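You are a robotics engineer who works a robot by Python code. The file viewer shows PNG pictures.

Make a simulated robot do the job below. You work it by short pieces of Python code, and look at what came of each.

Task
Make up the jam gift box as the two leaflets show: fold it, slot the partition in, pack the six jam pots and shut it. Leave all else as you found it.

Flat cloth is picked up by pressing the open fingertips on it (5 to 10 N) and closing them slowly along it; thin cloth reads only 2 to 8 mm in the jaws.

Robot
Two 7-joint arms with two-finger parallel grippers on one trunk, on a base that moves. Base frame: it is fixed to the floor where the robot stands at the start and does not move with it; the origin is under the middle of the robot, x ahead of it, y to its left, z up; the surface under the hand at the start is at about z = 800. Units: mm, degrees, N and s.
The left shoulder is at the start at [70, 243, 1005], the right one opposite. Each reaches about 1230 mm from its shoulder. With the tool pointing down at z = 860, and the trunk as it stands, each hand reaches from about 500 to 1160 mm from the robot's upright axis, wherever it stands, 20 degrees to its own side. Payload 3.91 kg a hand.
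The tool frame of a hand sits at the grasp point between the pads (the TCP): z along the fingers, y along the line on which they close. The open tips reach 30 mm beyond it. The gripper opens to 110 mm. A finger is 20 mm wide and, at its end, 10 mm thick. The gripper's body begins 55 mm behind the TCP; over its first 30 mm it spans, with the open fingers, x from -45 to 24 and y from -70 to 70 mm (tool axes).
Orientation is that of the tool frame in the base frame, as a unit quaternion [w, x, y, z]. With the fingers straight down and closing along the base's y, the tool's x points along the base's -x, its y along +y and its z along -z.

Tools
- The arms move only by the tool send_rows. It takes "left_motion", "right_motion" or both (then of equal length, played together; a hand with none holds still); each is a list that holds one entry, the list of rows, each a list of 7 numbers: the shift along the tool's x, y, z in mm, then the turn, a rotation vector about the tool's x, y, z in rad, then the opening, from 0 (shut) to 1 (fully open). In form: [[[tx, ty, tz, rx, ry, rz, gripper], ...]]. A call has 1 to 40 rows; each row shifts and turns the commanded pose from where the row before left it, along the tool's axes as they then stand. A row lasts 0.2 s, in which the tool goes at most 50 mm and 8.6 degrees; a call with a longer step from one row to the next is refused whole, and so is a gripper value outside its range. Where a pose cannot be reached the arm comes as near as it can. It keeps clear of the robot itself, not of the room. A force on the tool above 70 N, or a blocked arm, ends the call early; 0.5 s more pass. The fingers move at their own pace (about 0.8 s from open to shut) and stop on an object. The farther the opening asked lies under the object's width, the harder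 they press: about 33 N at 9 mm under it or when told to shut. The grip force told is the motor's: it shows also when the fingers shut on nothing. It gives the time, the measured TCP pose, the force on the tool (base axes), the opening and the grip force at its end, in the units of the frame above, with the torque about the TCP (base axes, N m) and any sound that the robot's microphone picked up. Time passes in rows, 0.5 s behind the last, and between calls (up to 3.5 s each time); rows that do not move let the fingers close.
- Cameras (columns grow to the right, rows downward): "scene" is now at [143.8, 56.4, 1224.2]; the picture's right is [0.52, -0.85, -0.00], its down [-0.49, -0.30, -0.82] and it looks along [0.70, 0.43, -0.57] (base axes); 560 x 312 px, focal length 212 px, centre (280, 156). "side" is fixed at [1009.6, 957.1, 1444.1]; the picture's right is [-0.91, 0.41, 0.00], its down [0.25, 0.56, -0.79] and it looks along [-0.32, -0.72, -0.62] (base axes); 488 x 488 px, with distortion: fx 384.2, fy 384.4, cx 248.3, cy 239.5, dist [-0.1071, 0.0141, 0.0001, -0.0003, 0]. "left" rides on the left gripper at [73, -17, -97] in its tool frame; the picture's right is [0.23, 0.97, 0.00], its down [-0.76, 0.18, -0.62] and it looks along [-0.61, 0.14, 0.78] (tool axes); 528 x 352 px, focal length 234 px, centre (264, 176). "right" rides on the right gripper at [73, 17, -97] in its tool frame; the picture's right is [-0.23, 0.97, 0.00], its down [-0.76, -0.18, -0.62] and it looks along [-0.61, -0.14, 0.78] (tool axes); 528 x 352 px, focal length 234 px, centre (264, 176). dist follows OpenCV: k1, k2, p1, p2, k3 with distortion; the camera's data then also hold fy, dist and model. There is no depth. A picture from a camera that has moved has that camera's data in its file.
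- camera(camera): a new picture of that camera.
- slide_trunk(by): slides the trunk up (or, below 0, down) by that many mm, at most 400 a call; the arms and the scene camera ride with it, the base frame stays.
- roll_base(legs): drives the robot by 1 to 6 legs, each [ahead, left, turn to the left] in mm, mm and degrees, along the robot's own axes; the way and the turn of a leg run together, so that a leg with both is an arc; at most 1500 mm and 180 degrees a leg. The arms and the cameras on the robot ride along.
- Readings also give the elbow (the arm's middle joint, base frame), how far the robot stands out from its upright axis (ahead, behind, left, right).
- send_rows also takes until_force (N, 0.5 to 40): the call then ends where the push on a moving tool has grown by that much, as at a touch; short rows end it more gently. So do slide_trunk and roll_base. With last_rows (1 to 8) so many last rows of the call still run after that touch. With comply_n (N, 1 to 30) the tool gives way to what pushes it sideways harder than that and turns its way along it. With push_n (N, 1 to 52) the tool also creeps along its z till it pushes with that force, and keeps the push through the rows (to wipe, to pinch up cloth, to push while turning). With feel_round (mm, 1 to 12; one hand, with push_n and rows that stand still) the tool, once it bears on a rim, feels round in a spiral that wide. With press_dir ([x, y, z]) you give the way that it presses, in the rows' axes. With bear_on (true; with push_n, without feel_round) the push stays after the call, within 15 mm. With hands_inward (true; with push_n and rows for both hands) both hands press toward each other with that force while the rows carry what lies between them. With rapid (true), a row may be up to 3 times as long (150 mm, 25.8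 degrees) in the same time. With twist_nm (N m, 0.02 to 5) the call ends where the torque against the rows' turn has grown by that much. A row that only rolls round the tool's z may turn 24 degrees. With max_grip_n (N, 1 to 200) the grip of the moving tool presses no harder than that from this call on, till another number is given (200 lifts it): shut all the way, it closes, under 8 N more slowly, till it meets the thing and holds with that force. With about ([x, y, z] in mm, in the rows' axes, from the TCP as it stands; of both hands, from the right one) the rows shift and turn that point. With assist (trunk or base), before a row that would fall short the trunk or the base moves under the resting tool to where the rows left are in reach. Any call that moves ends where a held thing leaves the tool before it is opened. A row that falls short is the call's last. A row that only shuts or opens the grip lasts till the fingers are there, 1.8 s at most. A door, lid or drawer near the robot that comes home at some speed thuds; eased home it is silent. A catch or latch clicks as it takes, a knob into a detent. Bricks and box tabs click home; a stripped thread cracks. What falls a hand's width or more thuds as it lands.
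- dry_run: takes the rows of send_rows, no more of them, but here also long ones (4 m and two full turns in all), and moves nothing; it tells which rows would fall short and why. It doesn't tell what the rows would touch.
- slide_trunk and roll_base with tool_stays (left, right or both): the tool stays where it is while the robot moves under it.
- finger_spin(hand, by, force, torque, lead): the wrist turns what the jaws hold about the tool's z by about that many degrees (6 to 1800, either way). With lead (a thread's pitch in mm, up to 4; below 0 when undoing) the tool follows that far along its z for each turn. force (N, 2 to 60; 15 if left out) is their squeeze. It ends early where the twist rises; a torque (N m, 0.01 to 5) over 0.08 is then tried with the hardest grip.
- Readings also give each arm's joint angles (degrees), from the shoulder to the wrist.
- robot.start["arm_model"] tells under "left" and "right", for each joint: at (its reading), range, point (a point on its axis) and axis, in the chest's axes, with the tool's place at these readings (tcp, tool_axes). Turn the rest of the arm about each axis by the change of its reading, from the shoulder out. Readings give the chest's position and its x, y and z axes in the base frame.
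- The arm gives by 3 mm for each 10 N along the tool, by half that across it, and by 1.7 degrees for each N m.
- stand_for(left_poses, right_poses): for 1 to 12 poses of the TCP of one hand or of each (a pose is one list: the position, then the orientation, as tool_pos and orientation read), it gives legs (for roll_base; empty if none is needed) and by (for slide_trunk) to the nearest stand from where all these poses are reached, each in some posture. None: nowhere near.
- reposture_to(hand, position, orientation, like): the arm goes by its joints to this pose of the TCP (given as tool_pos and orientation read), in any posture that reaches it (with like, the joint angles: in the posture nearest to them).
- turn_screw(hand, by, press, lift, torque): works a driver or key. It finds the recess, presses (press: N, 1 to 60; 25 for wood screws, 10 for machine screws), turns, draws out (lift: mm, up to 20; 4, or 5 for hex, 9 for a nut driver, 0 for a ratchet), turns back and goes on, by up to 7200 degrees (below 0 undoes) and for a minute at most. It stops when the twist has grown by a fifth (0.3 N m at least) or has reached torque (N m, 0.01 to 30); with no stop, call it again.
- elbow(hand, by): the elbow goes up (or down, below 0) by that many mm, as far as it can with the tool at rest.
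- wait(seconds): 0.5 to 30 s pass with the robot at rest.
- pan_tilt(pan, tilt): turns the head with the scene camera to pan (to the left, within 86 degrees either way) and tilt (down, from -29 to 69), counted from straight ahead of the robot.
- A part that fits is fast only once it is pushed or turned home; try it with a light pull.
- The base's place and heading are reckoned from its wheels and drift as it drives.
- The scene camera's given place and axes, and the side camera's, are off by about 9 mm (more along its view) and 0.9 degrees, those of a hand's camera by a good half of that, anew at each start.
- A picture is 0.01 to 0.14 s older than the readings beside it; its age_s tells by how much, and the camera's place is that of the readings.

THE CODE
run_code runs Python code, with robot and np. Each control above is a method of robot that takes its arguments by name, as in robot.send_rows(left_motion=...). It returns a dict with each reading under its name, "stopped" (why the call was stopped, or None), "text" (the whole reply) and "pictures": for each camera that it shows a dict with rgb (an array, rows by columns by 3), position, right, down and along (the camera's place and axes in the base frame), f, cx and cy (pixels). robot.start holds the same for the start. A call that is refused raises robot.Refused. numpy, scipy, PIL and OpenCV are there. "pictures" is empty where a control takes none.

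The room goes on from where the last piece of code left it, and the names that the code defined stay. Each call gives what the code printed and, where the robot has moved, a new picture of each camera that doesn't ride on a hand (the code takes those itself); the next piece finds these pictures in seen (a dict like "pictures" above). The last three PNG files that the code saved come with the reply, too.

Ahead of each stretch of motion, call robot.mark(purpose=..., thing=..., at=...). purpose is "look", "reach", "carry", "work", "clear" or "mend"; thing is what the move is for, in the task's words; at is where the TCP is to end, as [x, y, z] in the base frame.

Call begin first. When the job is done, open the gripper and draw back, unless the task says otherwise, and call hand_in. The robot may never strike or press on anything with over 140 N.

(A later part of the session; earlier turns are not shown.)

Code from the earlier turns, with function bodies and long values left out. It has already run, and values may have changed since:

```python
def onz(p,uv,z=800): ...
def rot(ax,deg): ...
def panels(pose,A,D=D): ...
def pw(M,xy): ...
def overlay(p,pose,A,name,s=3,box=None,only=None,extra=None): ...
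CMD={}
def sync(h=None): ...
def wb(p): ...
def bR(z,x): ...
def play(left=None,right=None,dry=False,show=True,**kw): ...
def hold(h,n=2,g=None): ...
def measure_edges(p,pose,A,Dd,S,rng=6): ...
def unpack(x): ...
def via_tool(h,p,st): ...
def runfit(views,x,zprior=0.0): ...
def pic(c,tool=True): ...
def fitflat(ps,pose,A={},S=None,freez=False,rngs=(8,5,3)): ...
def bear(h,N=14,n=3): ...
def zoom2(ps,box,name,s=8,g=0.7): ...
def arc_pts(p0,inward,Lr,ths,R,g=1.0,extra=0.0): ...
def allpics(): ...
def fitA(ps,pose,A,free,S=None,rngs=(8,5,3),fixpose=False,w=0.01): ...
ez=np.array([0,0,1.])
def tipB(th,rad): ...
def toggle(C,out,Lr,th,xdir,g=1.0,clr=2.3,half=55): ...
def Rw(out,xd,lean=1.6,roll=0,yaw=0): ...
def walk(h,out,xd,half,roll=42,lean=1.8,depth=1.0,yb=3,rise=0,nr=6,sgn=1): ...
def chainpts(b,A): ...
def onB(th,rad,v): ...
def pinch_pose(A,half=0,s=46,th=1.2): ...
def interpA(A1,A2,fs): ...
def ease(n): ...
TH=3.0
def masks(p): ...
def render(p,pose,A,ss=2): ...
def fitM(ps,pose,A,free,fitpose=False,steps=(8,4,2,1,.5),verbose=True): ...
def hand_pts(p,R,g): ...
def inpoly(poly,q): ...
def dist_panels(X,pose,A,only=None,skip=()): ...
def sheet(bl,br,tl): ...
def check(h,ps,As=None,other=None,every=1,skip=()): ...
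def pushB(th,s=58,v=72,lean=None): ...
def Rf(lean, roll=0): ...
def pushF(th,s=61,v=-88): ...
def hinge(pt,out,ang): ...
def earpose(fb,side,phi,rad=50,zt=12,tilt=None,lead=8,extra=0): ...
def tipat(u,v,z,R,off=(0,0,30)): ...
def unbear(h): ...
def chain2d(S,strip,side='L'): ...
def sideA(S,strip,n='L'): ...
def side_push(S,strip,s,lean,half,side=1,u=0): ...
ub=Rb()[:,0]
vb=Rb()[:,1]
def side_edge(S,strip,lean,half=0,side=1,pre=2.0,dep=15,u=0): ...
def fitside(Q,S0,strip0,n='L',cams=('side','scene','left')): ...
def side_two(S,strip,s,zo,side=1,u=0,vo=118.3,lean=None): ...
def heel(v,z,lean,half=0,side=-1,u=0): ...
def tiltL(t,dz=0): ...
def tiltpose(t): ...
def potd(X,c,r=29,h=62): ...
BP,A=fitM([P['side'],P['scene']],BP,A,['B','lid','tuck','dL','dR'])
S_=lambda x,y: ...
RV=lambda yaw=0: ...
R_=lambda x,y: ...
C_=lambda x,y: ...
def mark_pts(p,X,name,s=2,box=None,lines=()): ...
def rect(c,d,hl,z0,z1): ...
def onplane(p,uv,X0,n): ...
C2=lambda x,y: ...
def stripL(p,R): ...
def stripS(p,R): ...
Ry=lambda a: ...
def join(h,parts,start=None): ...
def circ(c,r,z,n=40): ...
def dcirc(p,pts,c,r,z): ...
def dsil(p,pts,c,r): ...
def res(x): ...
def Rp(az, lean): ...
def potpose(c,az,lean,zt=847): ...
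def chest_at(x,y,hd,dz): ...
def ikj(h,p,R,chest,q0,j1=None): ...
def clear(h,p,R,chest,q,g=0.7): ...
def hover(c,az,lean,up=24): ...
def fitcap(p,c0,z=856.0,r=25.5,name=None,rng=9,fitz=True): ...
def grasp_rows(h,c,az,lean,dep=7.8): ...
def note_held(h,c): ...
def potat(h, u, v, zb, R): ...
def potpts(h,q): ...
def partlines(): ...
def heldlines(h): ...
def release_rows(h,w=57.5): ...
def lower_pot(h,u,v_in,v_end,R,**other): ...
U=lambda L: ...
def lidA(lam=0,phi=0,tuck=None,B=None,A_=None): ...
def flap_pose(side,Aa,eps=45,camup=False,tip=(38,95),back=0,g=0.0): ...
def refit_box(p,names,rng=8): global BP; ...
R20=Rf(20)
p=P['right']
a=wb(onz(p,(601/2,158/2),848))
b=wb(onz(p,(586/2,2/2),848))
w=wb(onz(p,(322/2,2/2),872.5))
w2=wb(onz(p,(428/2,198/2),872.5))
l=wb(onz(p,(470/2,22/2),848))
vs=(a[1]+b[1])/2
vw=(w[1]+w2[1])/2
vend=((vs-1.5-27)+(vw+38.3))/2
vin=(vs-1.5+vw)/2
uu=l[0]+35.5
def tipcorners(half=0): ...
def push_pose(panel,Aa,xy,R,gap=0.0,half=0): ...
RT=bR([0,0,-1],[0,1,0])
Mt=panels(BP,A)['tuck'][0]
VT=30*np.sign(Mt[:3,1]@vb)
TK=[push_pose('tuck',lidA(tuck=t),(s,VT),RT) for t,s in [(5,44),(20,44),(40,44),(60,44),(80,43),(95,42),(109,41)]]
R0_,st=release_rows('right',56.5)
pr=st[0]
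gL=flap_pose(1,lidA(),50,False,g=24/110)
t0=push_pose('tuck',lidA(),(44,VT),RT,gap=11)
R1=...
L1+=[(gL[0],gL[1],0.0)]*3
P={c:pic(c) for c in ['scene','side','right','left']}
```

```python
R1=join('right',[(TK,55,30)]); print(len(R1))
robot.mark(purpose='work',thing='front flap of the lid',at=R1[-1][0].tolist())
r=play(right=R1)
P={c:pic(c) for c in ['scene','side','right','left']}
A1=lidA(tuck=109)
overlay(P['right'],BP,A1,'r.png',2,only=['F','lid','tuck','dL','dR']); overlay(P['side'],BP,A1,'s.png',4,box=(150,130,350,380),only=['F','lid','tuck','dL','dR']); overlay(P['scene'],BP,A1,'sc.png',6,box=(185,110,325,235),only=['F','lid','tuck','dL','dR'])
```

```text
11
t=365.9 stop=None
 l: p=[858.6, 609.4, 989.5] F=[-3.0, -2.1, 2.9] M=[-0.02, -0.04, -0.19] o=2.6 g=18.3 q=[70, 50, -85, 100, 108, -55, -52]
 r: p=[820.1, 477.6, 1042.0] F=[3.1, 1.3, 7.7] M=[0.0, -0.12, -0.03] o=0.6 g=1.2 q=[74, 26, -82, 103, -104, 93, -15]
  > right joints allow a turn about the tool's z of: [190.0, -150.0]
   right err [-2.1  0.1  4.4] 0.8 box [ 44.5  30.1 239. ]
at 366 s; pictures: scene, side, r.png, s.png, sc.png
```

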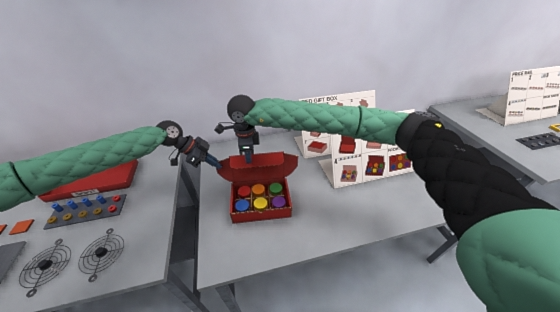

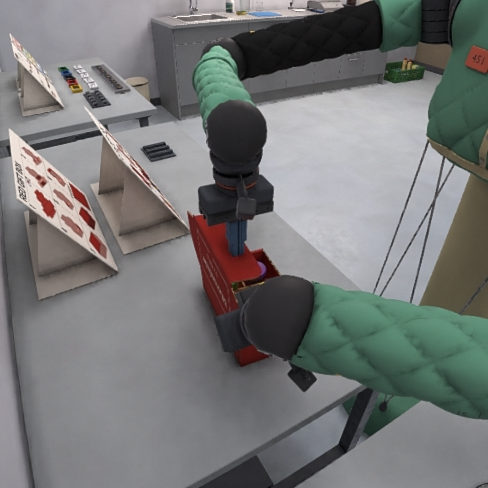

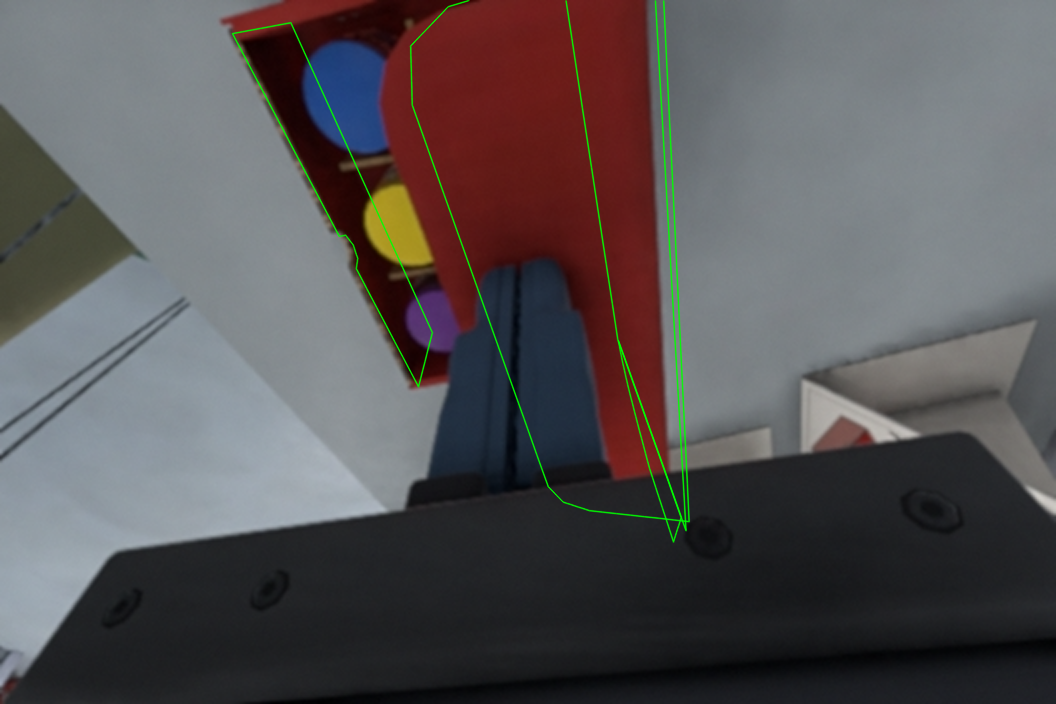

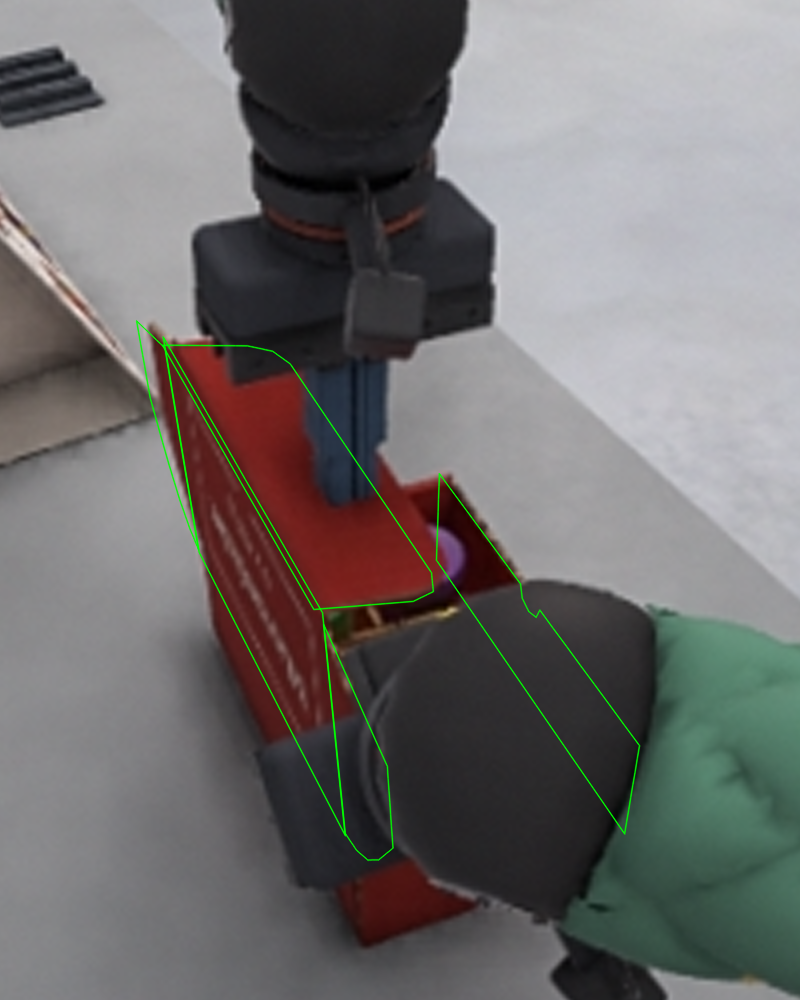

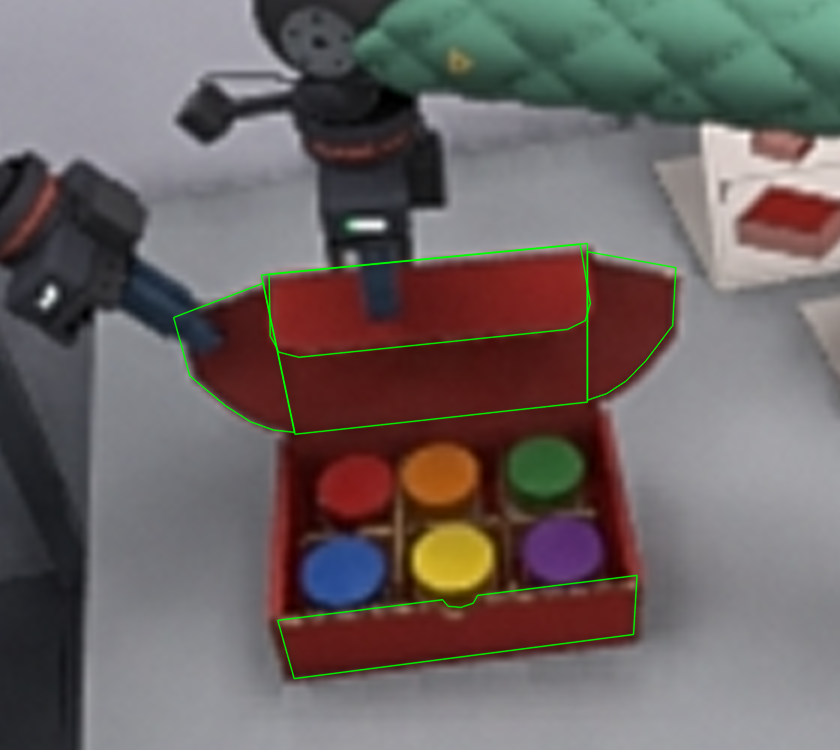

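```python
RD=rot(ub,35)@RT; pr=CMD['right'][0]
d0=push_pose('dR',lidA(),(42,95),RD,gap=12); print(wb(d0[0]))
R1=[(pr-ez*2.5+ub*1,RT,0),(pr-ez*4.5+ub*2,RT,0)]
R1+=join('right',[([(pr+ez*25,RT,0),(tipat(52,10,268,RT),RT,0)],90,30),([(tipat(80,-70,272,rot(ub,12)@RT),rot(ub,12)@RT,0),(tipat(110,-138,232,rot(ub,28)@RT),rot(ub,28)@RT,0),(d0[0]+ez*28+ub*4,RD,0),d0],130,30)],start=R1[-1])
print(len(R1)); A1=lidA(tuck=60); check('right',R1[6:],A1,every=1); rr=play(right=R1,dry=True)
```

```text
[ 107.87 -163.78  185.42]
17
0 [ 54   4 299] fing (22, 'tuck') body (105, 'tuck') cam (138, 'tuck') arm (180, 'tuck') hands 130 leaf 253 zmin 271 q [77, 28, -80, 103, -100, 95, -17] 
1 [ 61 -20 300] fing (27, 'tuck') body (105, 'tuck') cam (143, 'tuck') arm (182, 'tuck') hands 156 leaf 247 zmin 272 q [76, 31, -78, 104, -99, 93, -20] 
2 [ 70 -48 301] fing (32, 'tuck') body (104, 'tuck') cam (147, 'tuck') arm (186, 'tuck') hands 186 leaf 238 zmin 272 q [75, 35, -76, 104, -98, 90, -23] 
3 [ 79 -75 301] fing (37, 'tuck') body (106, 'tuck') cam (150, 'tuck') arm (192, 'tuck') hands 215 leaf 217 zmin 272 q [74, 38, -75, 104, -96, 88, -26] 
4 [ 89 -99 297] fing (38, 'tuck') body (106, 'tuck') cam (149, 'tuck') arm (194, 'tuck') hands 239 leaf 187 zmin 268 q [72, 40, -73, 103, -94, 84, -30] 
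5 [  99 -124  285] fing (39, 'tuck') body (103, 'tuck') cam (142, 'tuck') arm (193, 'tuck') hands 256 leaf 153 zmin 256 q [69, 43, -71, 102, -92, 81, -35] 
6 [ 108 -144  269] fing (39, 'lid') body (98, 'tuck') cam (135, 'tuck') arm (193, 'tuck') hands 269 leaf 122 zmin 240 q [67, 45, -69, 100, -90, 77, -39] 
7 [ 111 -156  251] fing (31, 'dR') body (93, 'tuck') cam (126, 'tuck') arm (188, 'tuck') hands 274 leaf 99 zmin 222 q [64, 46, -68, 99, -88, 73, -43] 
8 [ 112 -163  224] fing (15, 'dR') body (86, 'tuck') cam (112, 'tuck') arm (173, 'dR') hands 276 leaf 76 zmin 196 q [61, 46, -67, 98, -86, 70, -47] 
9 [ 110 -164  198] fing (8, 'dR') body (65, 'dR') cam (93, 'tuck') arm (150, 'dR') hands 274 leaf 60 zmin 171 q [59, 46, -67, 97, -85, 68, -49] 
10 [ 108 -164  185] fing (5, 'dR') body (55, 'dR') cam (82, 'tuck') arm (139, 'dR') hands 273 leaf 55 zmin 158 q [58, 46, -67, 97, -86, 67, -49] 
every row is in reach
at 366 s; pictures: scene, side
```

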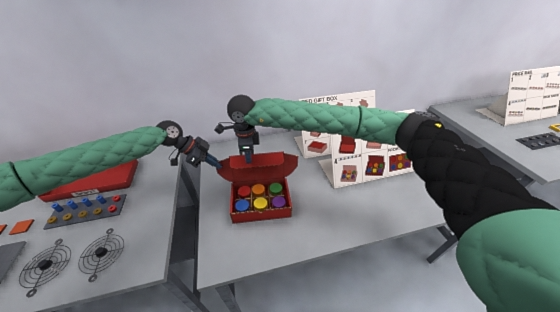

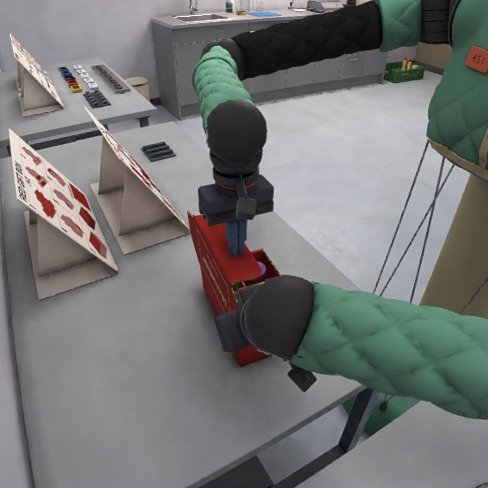

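```python
robot.mark(purpose='reach',thing='right flap of the lid',at=d0[0].tolist())
r=play(right=R1)
P={c:pic(c) for c in ['scene','side','right','left']}
_,A1=fitM([P['side'],P['scene'],P['right']],BP,lidA(tuck=60),['tuck','dR','lid'])
overlay(P['right'],BP,A1,'r.png',2,only=['F','lid','tuck','dL','dR','rR','B']); overlay(P['side'],BP,A1,'s.png',4,box=(150,130,350,380),only=['F','lid','tuck','dL','dR']); overlay(P['left'],BP,A1,'l.png',2,only=['F','lid','tuck','dL','dR','rL'])
```

```text
t=370.2 stop=None
 l: p=[859.5, 609.8, 989.5] F=[-0.4, 1.5, 1.9] M=[0.21, 0.11, -0.05] o=2.4 g=17.5 q=[70, 50, -85, 100, 108, -55, -51]
 r: p=[885.4, 283.0, 990.1] F=[0.2, 0.2, -0.4] M=[0.01, -0.03, 0.0] o=0.3 g=0.1 q=[58, 47, -66, 98, -86, 67, -49]
  > right joints allow a turn about the tool's z of: [220.0, -120.0]
   right err [-0.3 -1.4  1.7] 0.4 box [ 107.6 -165.2  187.1]
fitM [775.96 446.98 803.     0.65] {'tuck': 73.5, 'dR': 6.0, 'lid': 1.0} 274
at 370 s; pictures: scene, side, r.png, s.png, l.png
```

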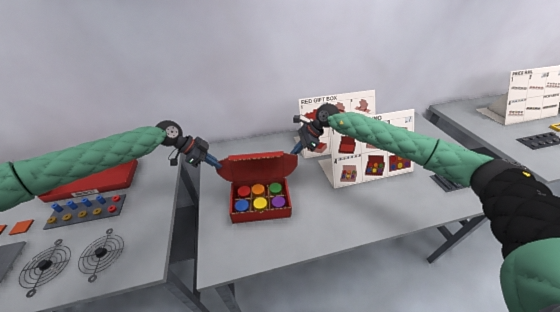

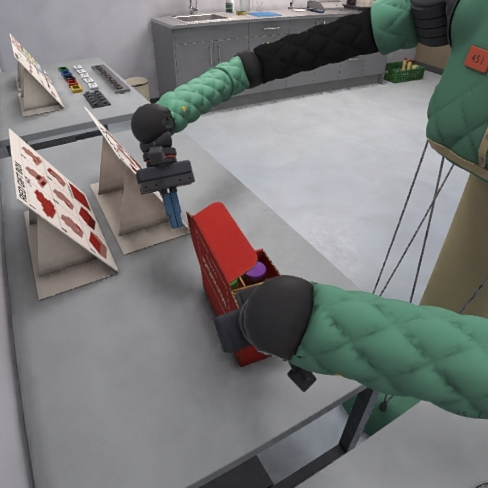

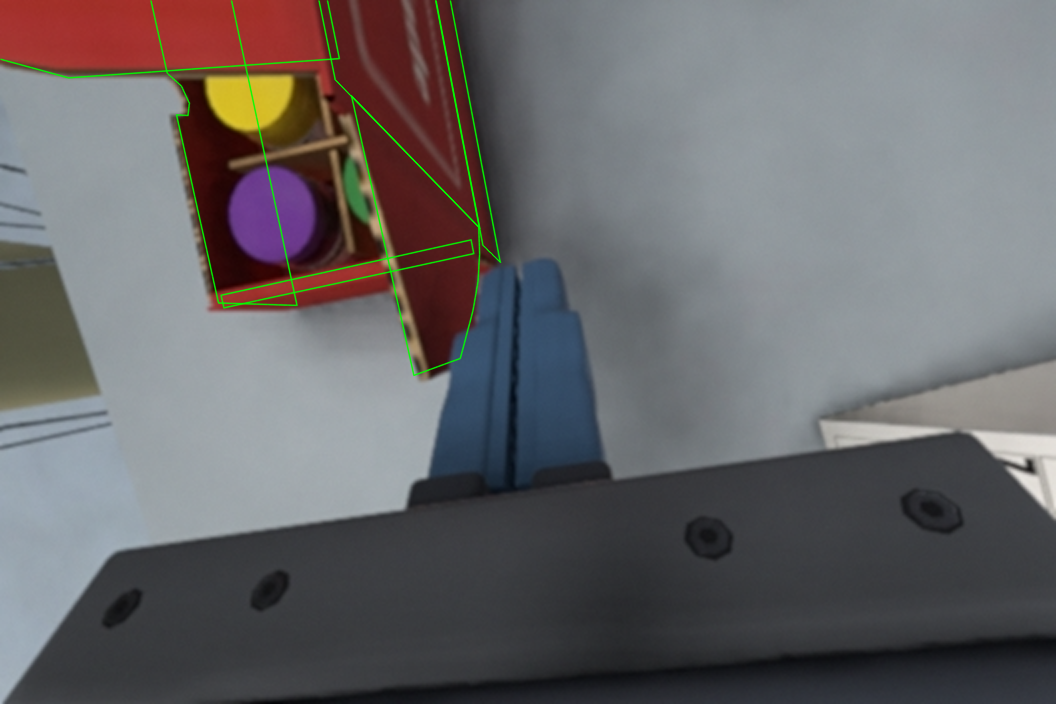

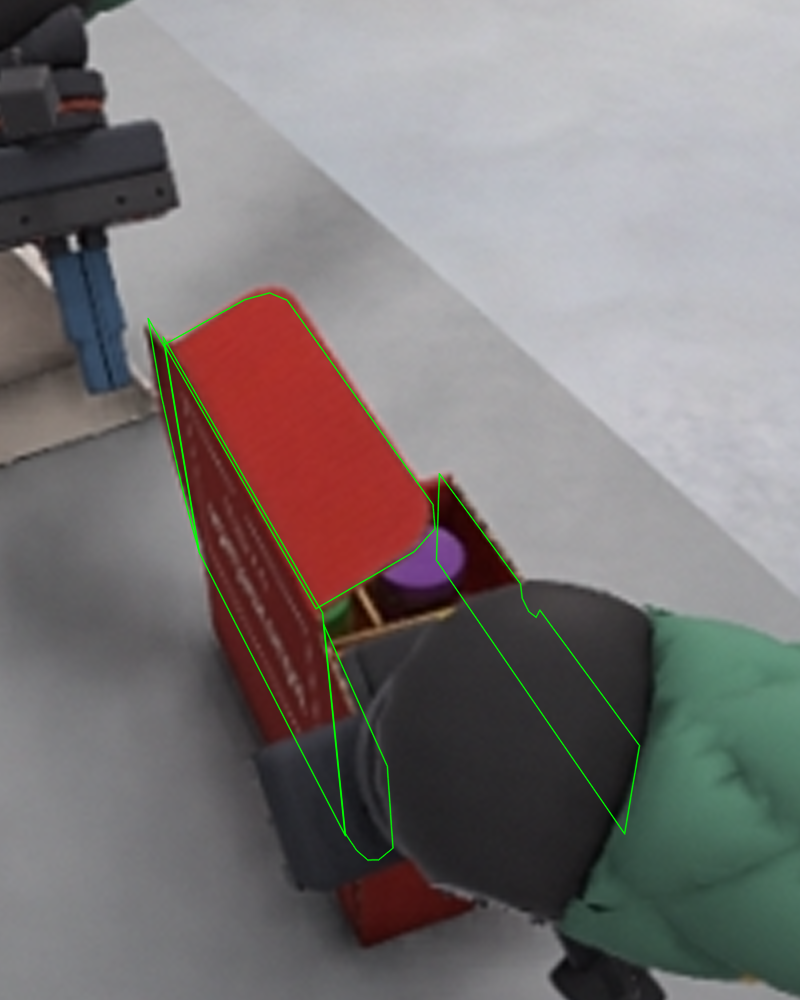

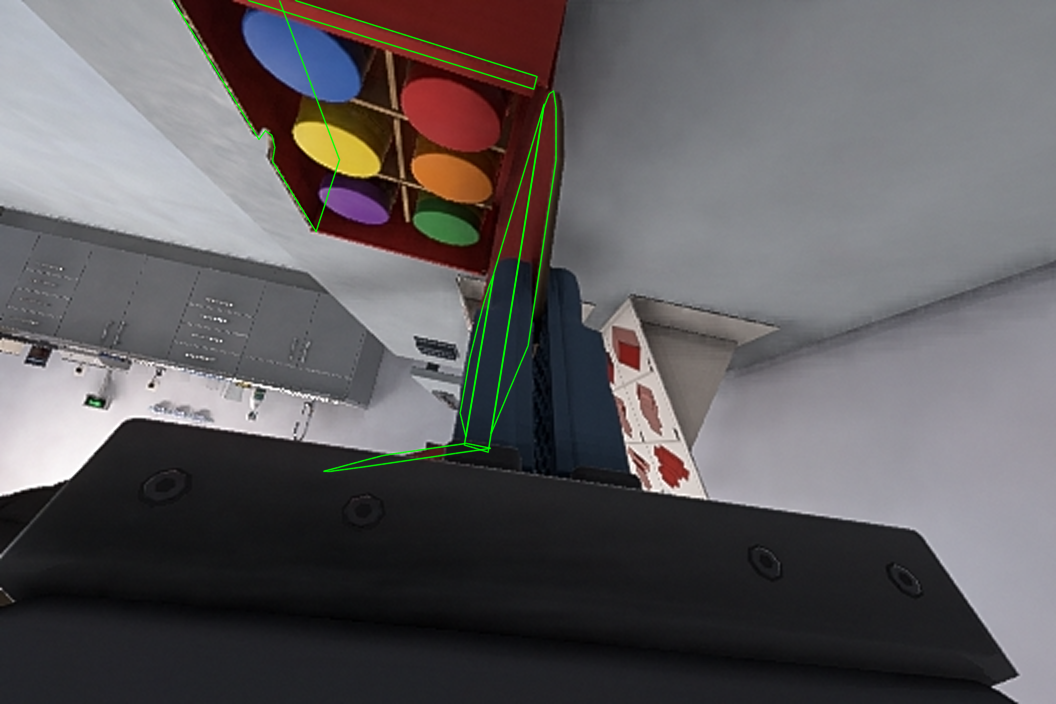

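```python
A.update(tuck=72)
def both_flaps(lam,phi,B=None,dphi=3,RDx=None):
    Aa=lidA(lam,phi,B=B); Ab=lidA(lam,phi+dphi*min(phi/60,1),B=B)
    return flap_pose(1,Aa,50,False),push_pose('dR',Ab,(42,95),RD if RDx is None else RDx),Aa
ph=97*np.array([0.03,0.09,0.17,0.25,0.33,0.41,0.49,0.57,0.65,0.73,0.81,0.89,0.96,1.0])
F1=[both_flaps(0,x) for x in ph]
la=45*np.array([0.04,0.13,0.25,0.37,0.49,0.61,0.73,0.85,0.95,1.0])
F2=[both_flaps(x,97,B=86+3*x/45) for x in la]
FF=F1+F2; L1=[f[0] for f in FF]; R1=[f[1] for f in FF]; As=[f[2] for f in FF]
check('left',L1,As,other=R1,every=3,skip=('dL',)); check('right',R1,As,other=L1,every=3,skip=('dR',))
rr=play(left=L1,right=R1,dry=True)
```

```text
0 [ 83 162 185] fing (30, 'lid') body (54, 'dL') cam (101, 'dL') arm (136, 'dL') hands 274 leaf 435 zmin 158 q [69, 51, -85, 100, 107, -53, -49] 
3 [ 62 157 186] fing (30, 'lid') body (54, 'dL') cam (101, 'dL') arm (136, 'dL') hands 268 leaf 442 zmin 159 q [70, 54, -88, 109, 86, -43, -14] 
6 [ 43 143 187] fing (29, 'lid') body (42, 'tuck') cam (101, 'dL') arm (130, 'tuck') hands 241 leaf 439 zmin 160 q [65, 53, -84, 117, 55, -49, 29] 
9 [ 31 123 188] fing (28, 'tuck') body (28, 'tuck') cam (101, 'dL') arm (115, 'tuck') hands 187 leaf 411 zmin 160 q [61, 49, -81, 121, 36, -66, 59] 
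12 [ 28 101 188] fing (16, 'tuck') body (15, 'tuck') cam (97, 'tuck') arm (103, 'tuck') hands 127 leaf 373 zmin 161 q [59, 41, -79, 121, 29, -86, 80] 
15 [ 16  98 182] fing (14, 'tuck') body (11, 'tuck') cam (93, 'tuck') arm (102, 'tuck') hands 121 leaf 372 zmin 156 q [58, 40, -81, 122, 20, -89, 86] 
18 [-15  98 160] fing (14, 'tuck') body (11, 'tuck') cam (79, 'F') arm (102, 'tuck') hands 138 leaf 384 zmin 118 q [53, 41, -86, 126, -4, -88, 93] 
21 [-38  98 131] fing (14, 'tuck') body (11, 'tuck') cam (63, 'F') arm (102, 'tuck') hands 138 leaf 387 zmin 55 q [49, 41, -92, 124, -28, -89, 101] 
23 [-46  98 117] fing (14, 'tuck') body (11, 'tuck') cam (60, 'F') arm (102, 'tuck') hands 139 leaf 386 zmin 28 q [47, 41, -95, 122, -37, -89, 104] 
0 [  94 -164  186] fing (34, 'lid') body (56, 'dR') cam (88, 'tuck') arm (139, 'dR') hands 274 leaf 64 zmin 158 q [57, 47, -67, 99, -87, 67, -48] 
3 [  78 -165  187] fing (35, 'lid') body (59, 'dR') cam (88, 'tuck') arm (142, 'dR') hands 268 leaf 71 zmin 159 q [57, 49, -67, 102, -87, 66, -47] 
6 [  61 -159  188] fing (31, 'lid') body (63, 'dR') cam (85, 'tuck') arm (147, 'dR') hands 241 leaf 84 zmin 160 q [56, 49, -67, 104, -88, 65, -45] 
9 [  47 -144  189] fing (30, 'lid') body (59, 'tuck') cam (77, 'tuck') arm (139, 'tuck') hands 187 leaf 103 zmin 161 q [56, 49, -67, 106, -89, 65, -43] 
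12 [  41 -128  189] fing (28, 'lid') body (43, 'tuck') cam (68, 'tuck') arm (126, 'tuck') hands 127 leaf 120 zmin 161 q [56, 48, -68, 107, -91, 65, -41] 
15 [  31 -125  185] fing (26, 'lid') body (41, 'tuck') cam (67, 'tuck') arm (124, 'tuck') hands 121 leaf 126 zmin 157 q [55, 49, -68, 108, -91, 64, -40] 
18 [   6 -125  168] fing (20, 'lid') body (39, 'lid') cam (70, 'lid') arm (125, 'lid') hands 138 leaf 135 zmin 140 q [54, 50, -69, 111, -93, 62, -39] 
21 [ -14 -125  145] fing (17, 'lid') body (37, 'lid') cam (65, 'lid') arm (120, 'lid') hands 138 leaf 140 zmin 117 q [52, 51, -70, 112, -95, 60, -38] 
23 [ -20 -125  134] fing (16, 'lid') body (36, 'lid') cam (65, 'lid') arm (120, 'lid') hands 139 leaf 140 zmin 106 q [51, 51, -70, 112, -96, 60, -38] 
every row is in reach
at 370 s; pictures: scene, side
```

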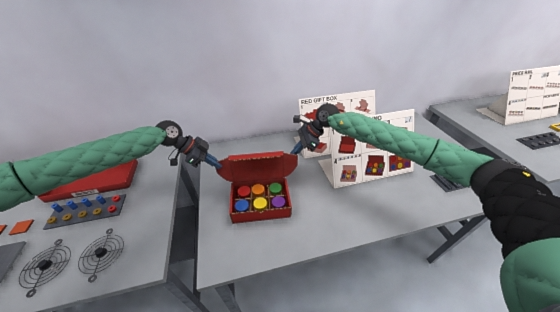

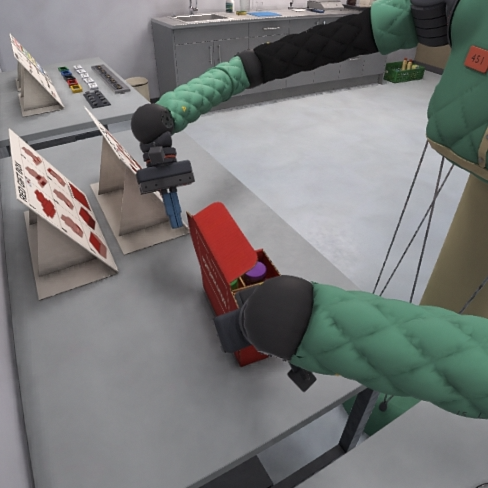

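```python
R1=[push_pose('dR',lidA(),(42,95),RD,gap=5)]+[f[1] for f in F1]; L1=[CMD['left']]+[f[0] for f in F1]
robot.mark(purpose='work',thing='side flaps of the lid',at=L1[-1][0].tolist())
r=play(left=L1,right=R1)
P={c:pic(c) for c in ['scene','side','right','left']}
A1={**F1[-1][2],'dR':100}
overlay(P['right'],BP,A1,'r.png',2,only=['F','lid','tuck','dL','dR','rR','B']); overlay(P['scene'],BP,A1,'sc.png',6,box=(185,110,325,235),only=['F','lid','tuck','dL','dR']); overlay(P['left'],BP,A1,'l.png',2,only=['F','lid','tuck','dL','dR','rL','rR'])
```

```text
t=373.7 stop=None
 l: p=[803.6, 544.0, 993.8] F=[-1.1, 3.2, -0.1] M=[-0.01, -0.04, -0.18] o=2.4 g=17.3 q=[64, 40, -84, 121, 29, -89, 86]
 r: p=[818.9, 318.6, 992.6] F=[1.9, -3.8, -1.0] M=[-0.05, 0.0, 0.04] o=0.0 g=0.0 q=[56, 49, -68, 108, -90, 64, -40]
  > left joints allow a turn about the tool's z of: [300.0, -150.0]
  > right joints allow a turn about the tool's z of: [210.0, -130.0]
   left err [ 0.1 -0.9  2.8] 0.5 box [ 28.7  96.7 190.8]
   right err [ 0.4 -3.9  0.7] 0.5 box [  41.5 -128.9  189.6]
at 374 s; pictures: scene, side, r.png, sc.png, l.png
```

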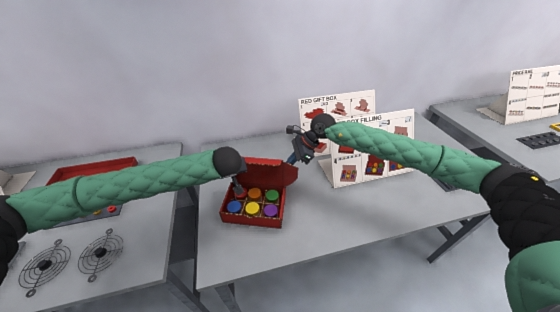

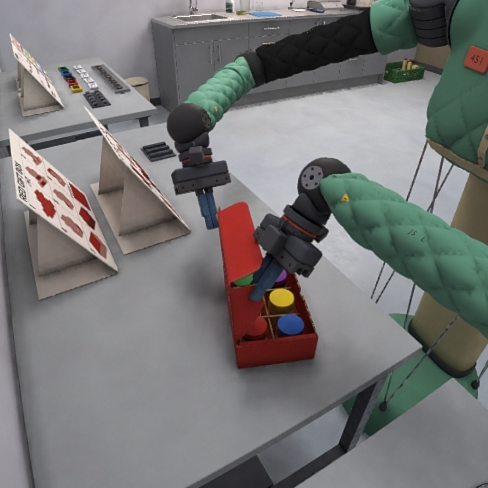

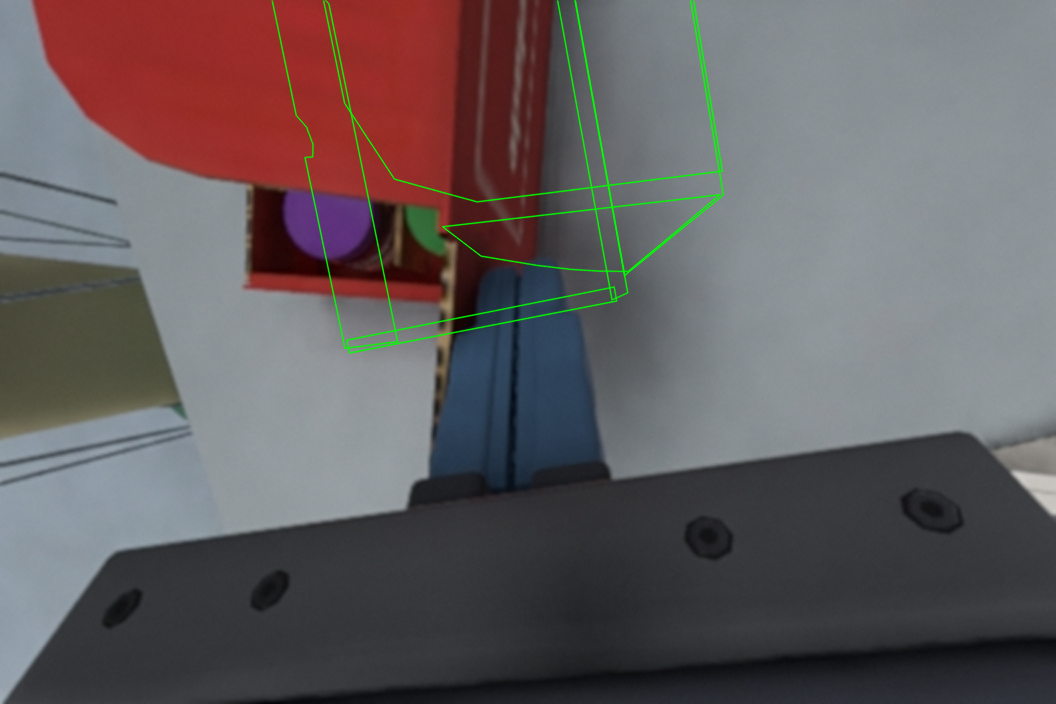

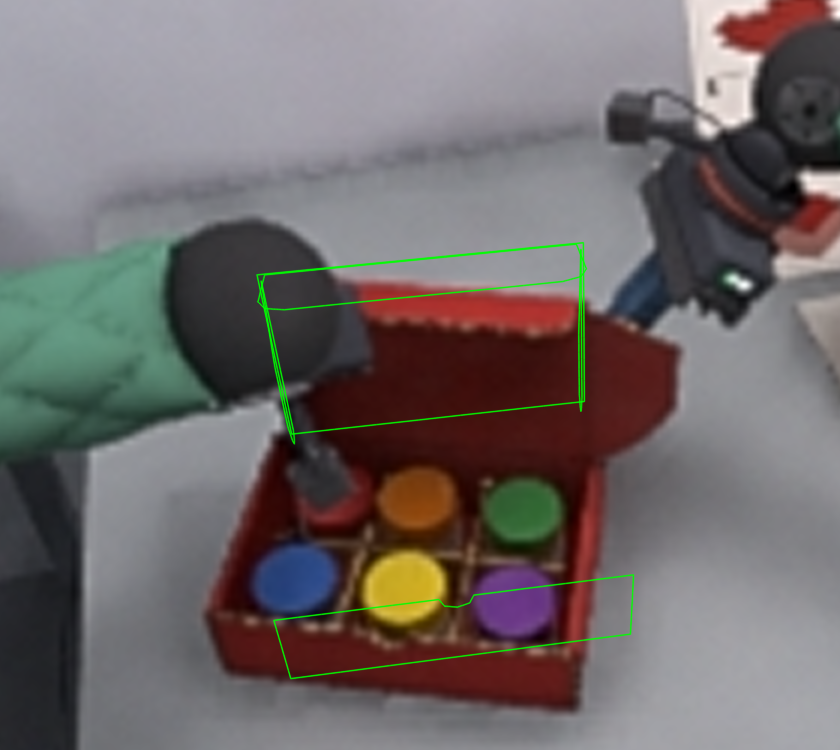

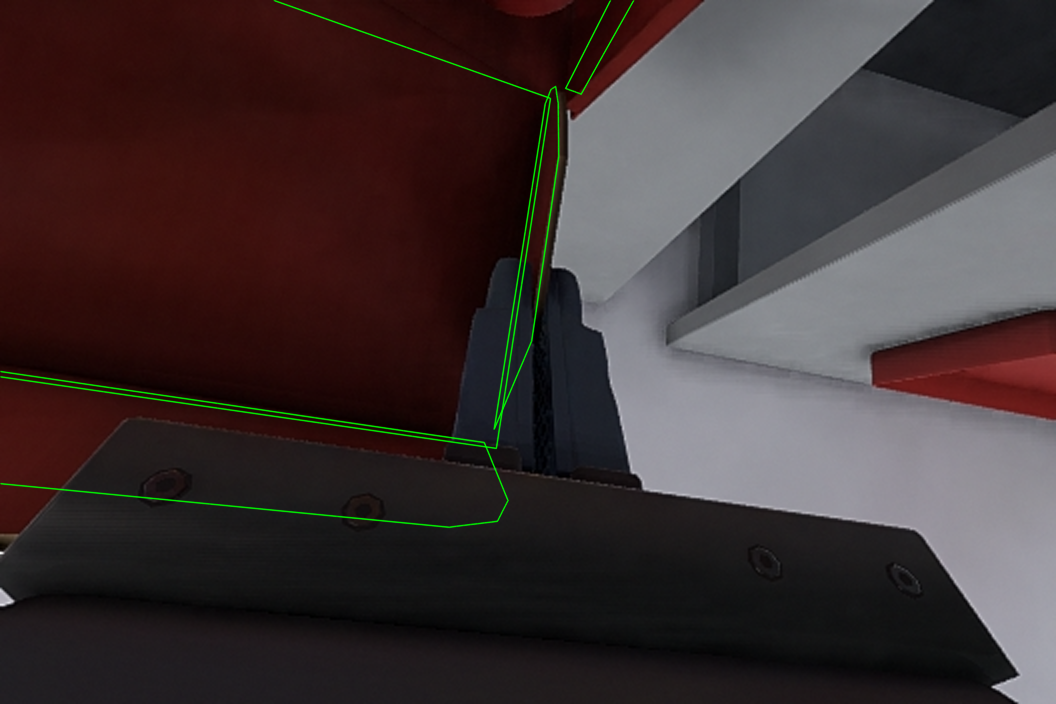

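```python
BP_old=list(BP); piv=pw(panels(BP,A)['dL'][0],[[0,-95,0]])[0]
def yawed(d,BP0=None):
    B0=BP0 or BP_old; Q=rot(ez,d); p=piv+Q@(np.array(B0[:3])-piv); return [p[0],p[1],803.0,B0[3]+d]
A1={**A,'dL':113,'dR':5}
po,A2=fitM([P['side'],P['scene'],P['right']],yawed(-16),A1,['dR','lid','tuck'],fitpose=True)
print(yawed(po[3]-BP_old[3]))
overlay(P['right'],po,A2,'r.png',2,only=['F','lid','tuck','dL','dR','rR','B']); overlay(P['scene'],po,A2,'sc.png',6,box=(185,110,325,235),only=['F','lid','tuck','dL','dR','rR','rL']); overlay(P['side'],po,A2,'s.png',4,box=(170,140,350,380),only=['F','lid','tuck','dL','dR','SL'])
```

```text
fitM [754.03 472.54 803.   -15.95] {'dR': -0.5, 'lid': 1.0, 'tuck': 71.0} 477
[np.float64(749.2130129911505), np.float64(474.67292863432436), 803.0, np.float64(-15.949145152980893)]
at 374 s; pictures: r.png, sc.png, s.png
```

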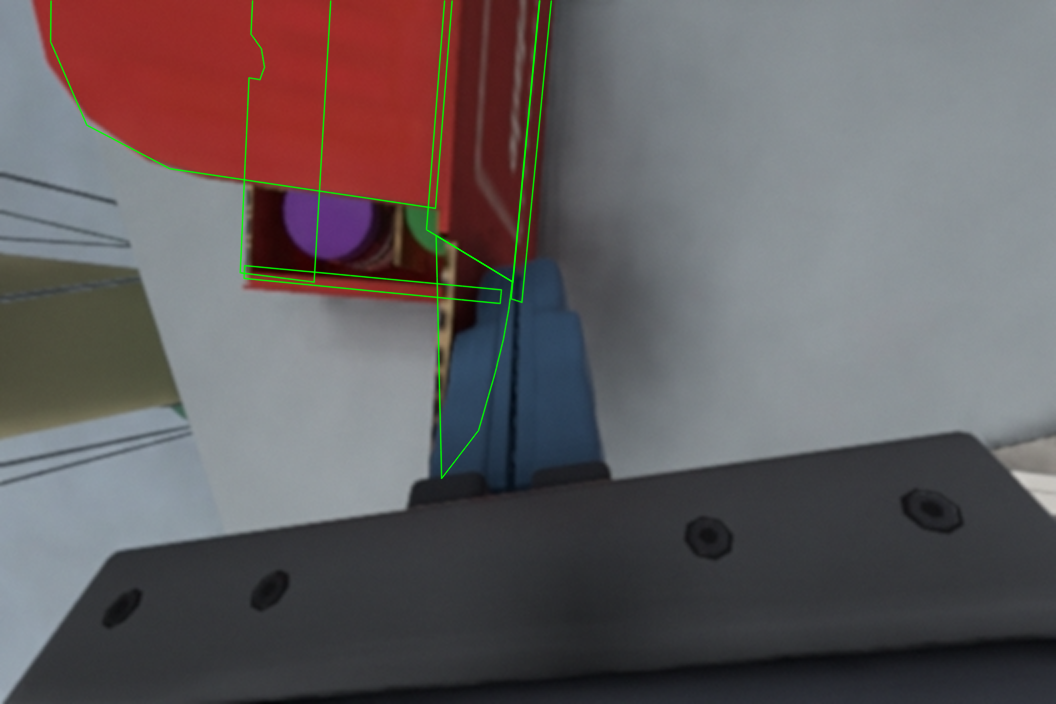

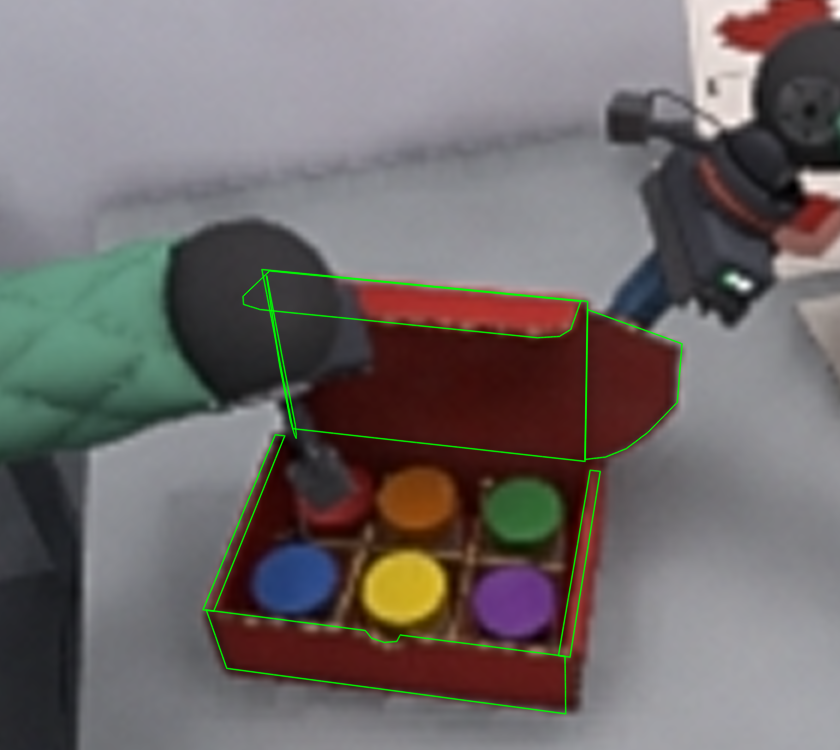

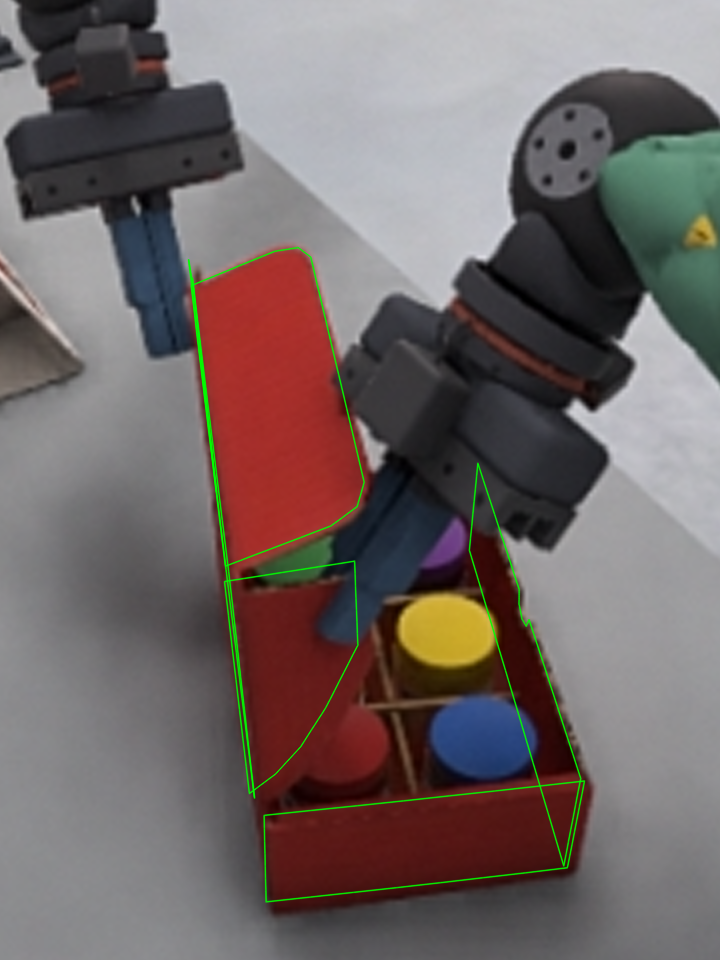

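```python
BPy=[752.0,473.0,803.0,-15.7]
def with_pose(po,f,*a,**k):
    global BP
    old=BP; BP=list(po)
    try: return f(*a,**k)
    finally: BP=old
EPS_R=55
def rflap(po,lam,phi,B=None,back=0,g=0.0): return with_pose(po,flap_pose,-1,lidA(lam,phi,B=B),EPS_R,True,(38,95),back,g)
sync('right'); pr,Rr,_=CMD['right']; print('now in yawed frame',with_pose(BPy,wb,pr+Rr[:,2]*30))
gR=rflap(BPy,0,0,g=24/110); preR=rflap(BPy,0,0,back=52,g=36/110); nb=rot(ez,BPy[3])@np.array([1.,0,0])
G1=join('right',[([(pr+nb*6-Rr[:,2]*12,Rr,0),(preR[0]+nb*17-preR[1][:,2]*2,rot(ez,4)@preR[1],0.1),(preR[0]+nb*6-preR[1][:,2]*4,preR[1],36/110),rflap(BPy,0,0,back=30,g=36/110),gR],60,30)]); G1+=[(gR[0],gR[1],0.0)]*2
Ay={**A,'dL':113,'dR':0}
print(len(G1),[dist_panels(hand_pts(*q)['fing'],BPy,Ay,only=['dR','lid'])[0] for q in G1])
fr=np.array([0.03,0.09,0.17,0.25,0.33,0.41,0.49,0.57,0.65,0.73,0.81,0.89,0.96,1.0])
def pose_at(f):
    d=(BPy[3]-BP_old[3])*(1-f); po=yawed(d); e=(np.array(BPy[:2])-np.array(yawed(BPy[3]-BP_old[3])[:2]))*(1-f); return [po[0]+e[0],po[1]+e[1],803.0,po[3]]
G2=[rflap(pose_at(f),0,96*f) for f in fr]
G3=[rflap(BP_old,x,96,B=86+3*x/45) for x in la]; L3=[flap_pose(1,lidA(x,97,B=86+3*x/45),50,False) for x in la]
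allR=G1+G2+G3; allL=[CMD['left']]*(len(G1)+len(G2))+L3; print(len(allR))
check('right',G2+G3,[lidA(0,97)]*len(G2)+[lidA(x,97,B=86+3*x/45) for x in la],other=allL[len(G1):],every=3,skip=('dR',))
rr=play(left=allL[:40],right=allR[:40],dry=True)
```

```text
now in yawed frame [ 101.35 -113.92  165.09]
16 [4, 8, 12, 11, 14, 18, 23, 25, 25, 18, 16, 13, 11, 10, 0, 0]
40
0 [  13 -151  187] fing (59, 'lid') body (72, 'tuck') cam (81, 'tuck') arm (148, 'tuck') hands 133 leaf 121 zmin 158 q [53, 53, -67, 115, -100, 59, -17] 
3 [  10 -146  188] fing (57, 'lid') body (67, 'tuck') cam (79, 'tuck') arm (144, 'tuck') hands 125 leaf 135 zmin 159 q [51, 53, -66, 119, -116, 60, 8] 
6 [  11 -135  189] fing (47, 'tuck') body (53, 'tuck') cam (71, 'tuck') arm (133, 'tuck') hands 103 leaf 160 zmin 160 q [49, 50, -64, 122, -131, 68, 33] 
9 [  17 -119  189] fing (31, 'tuck') body (33, 'tuck') cam (60, 'tuck') arm (119, 'tuck') hands 77 leaf 179 zmin 161 q [48, 44, -64, 122, -143, 80, 53] 
12 [  28 -102  190] fing (12, 'tuck') body (14, 'tuck') cam (57, 'tuck') arm (102, 'tuck') hands 46 leaf 200 zmin 161 q [47, 38, -63, 120, -151, 93, 69] 
15 [ 18 -99 184] fing (8, 'tuck') body (12, 'tuck') cam (57, 'tuck') arm (99, 'tuck') hands 39 leaf 213 zmin 157 q [46, 38, -65, 122, -159, 93, 73] 
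18 [-13 -99 162] fing (8, 'tuck') body (12, 'tuck') cam (57, 'tuck') arm (99, 'tuck') hands 39 leaf 229 zmin 139 q [95, 31, -132, 126, -164, 81, 128] 
21 [-38 -99 133] fing (8, 'tuck') body (12, 'tuck') cam (57, 'tuck') arm (98, 'tuck') hands 39 leaf 235 zmin 112 q [100, 12, -147, 125, -164, 96, 151] ERR37
23 [-45 -99 119] fing (8, 'tuck') body (12, 'tuck') cam (57, 'tuck') arm (94, 'tuck') hands 39 leaf 236 zmin 90 q [97, 10, -147, 123, -164, 103, 154] ERR56
right hand would fall short: row 37, 38, 39, 40 (row 37: joint 3, 5 at its end (1 is at the shoulder); short by 14.0 mm and 6.0 degrees; another posture of the arm reaches the last pose; with assist the robot looks for a place from which the rows are in reach)
at 374 s; pictures: scene, side
```

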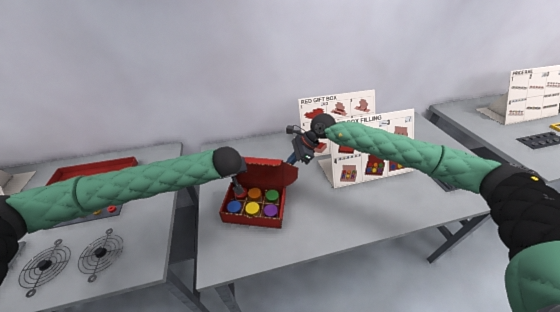

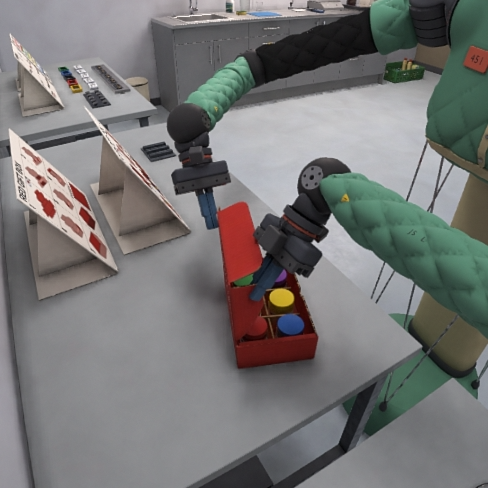

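```python
robot.mark(purpose='mend',thing='right flap of the lid',at=gR[0].tolist())
r=play(right=G1,max_grip_n=22)
P={c:pic(c) for c in ['scene','side','right']}
overlay(P['right'],BPy,Ay,'r.png',2,only=['F','lid','tuck','dR','rR','B']); overlay(P['scene'],BPy,Ay,'sc.png',6,box=(185,110,325,235),only=['F','lid','tuck','dL','dR','rR','rL'])
```

```text
t=378.0 stop=None
 l: p=[802.9, 543.4, 994.2] F=[-0.5, 2.6, 0.5] M=[-0.06, -0.11, -0.23] o=2.4 g=17.7 q=[64, 40, -84, 121, 29, -89, 86]
 r: p=[790.6, 297.6, 989.1] F=[1.8, -1.9, 0.0] M=[-0.1, 0.01, -0.1] o=2.5 g=32.7 q=[54, 54, -68, 115, -99, 58, -19]
  > left_mean force: [-1.27, 3.28, 0.79]
  > right_mean force: [1.55, -3.52, 0.17]
  > right joints allow a turn about the tool's z of: [190.0, -150.0]
   right err [-0.5  1.6 -0.5] 0.6 box [  12.9 -149.5  186.1]
at 378 s; pictures: scene, side, r.png, sc.png
```

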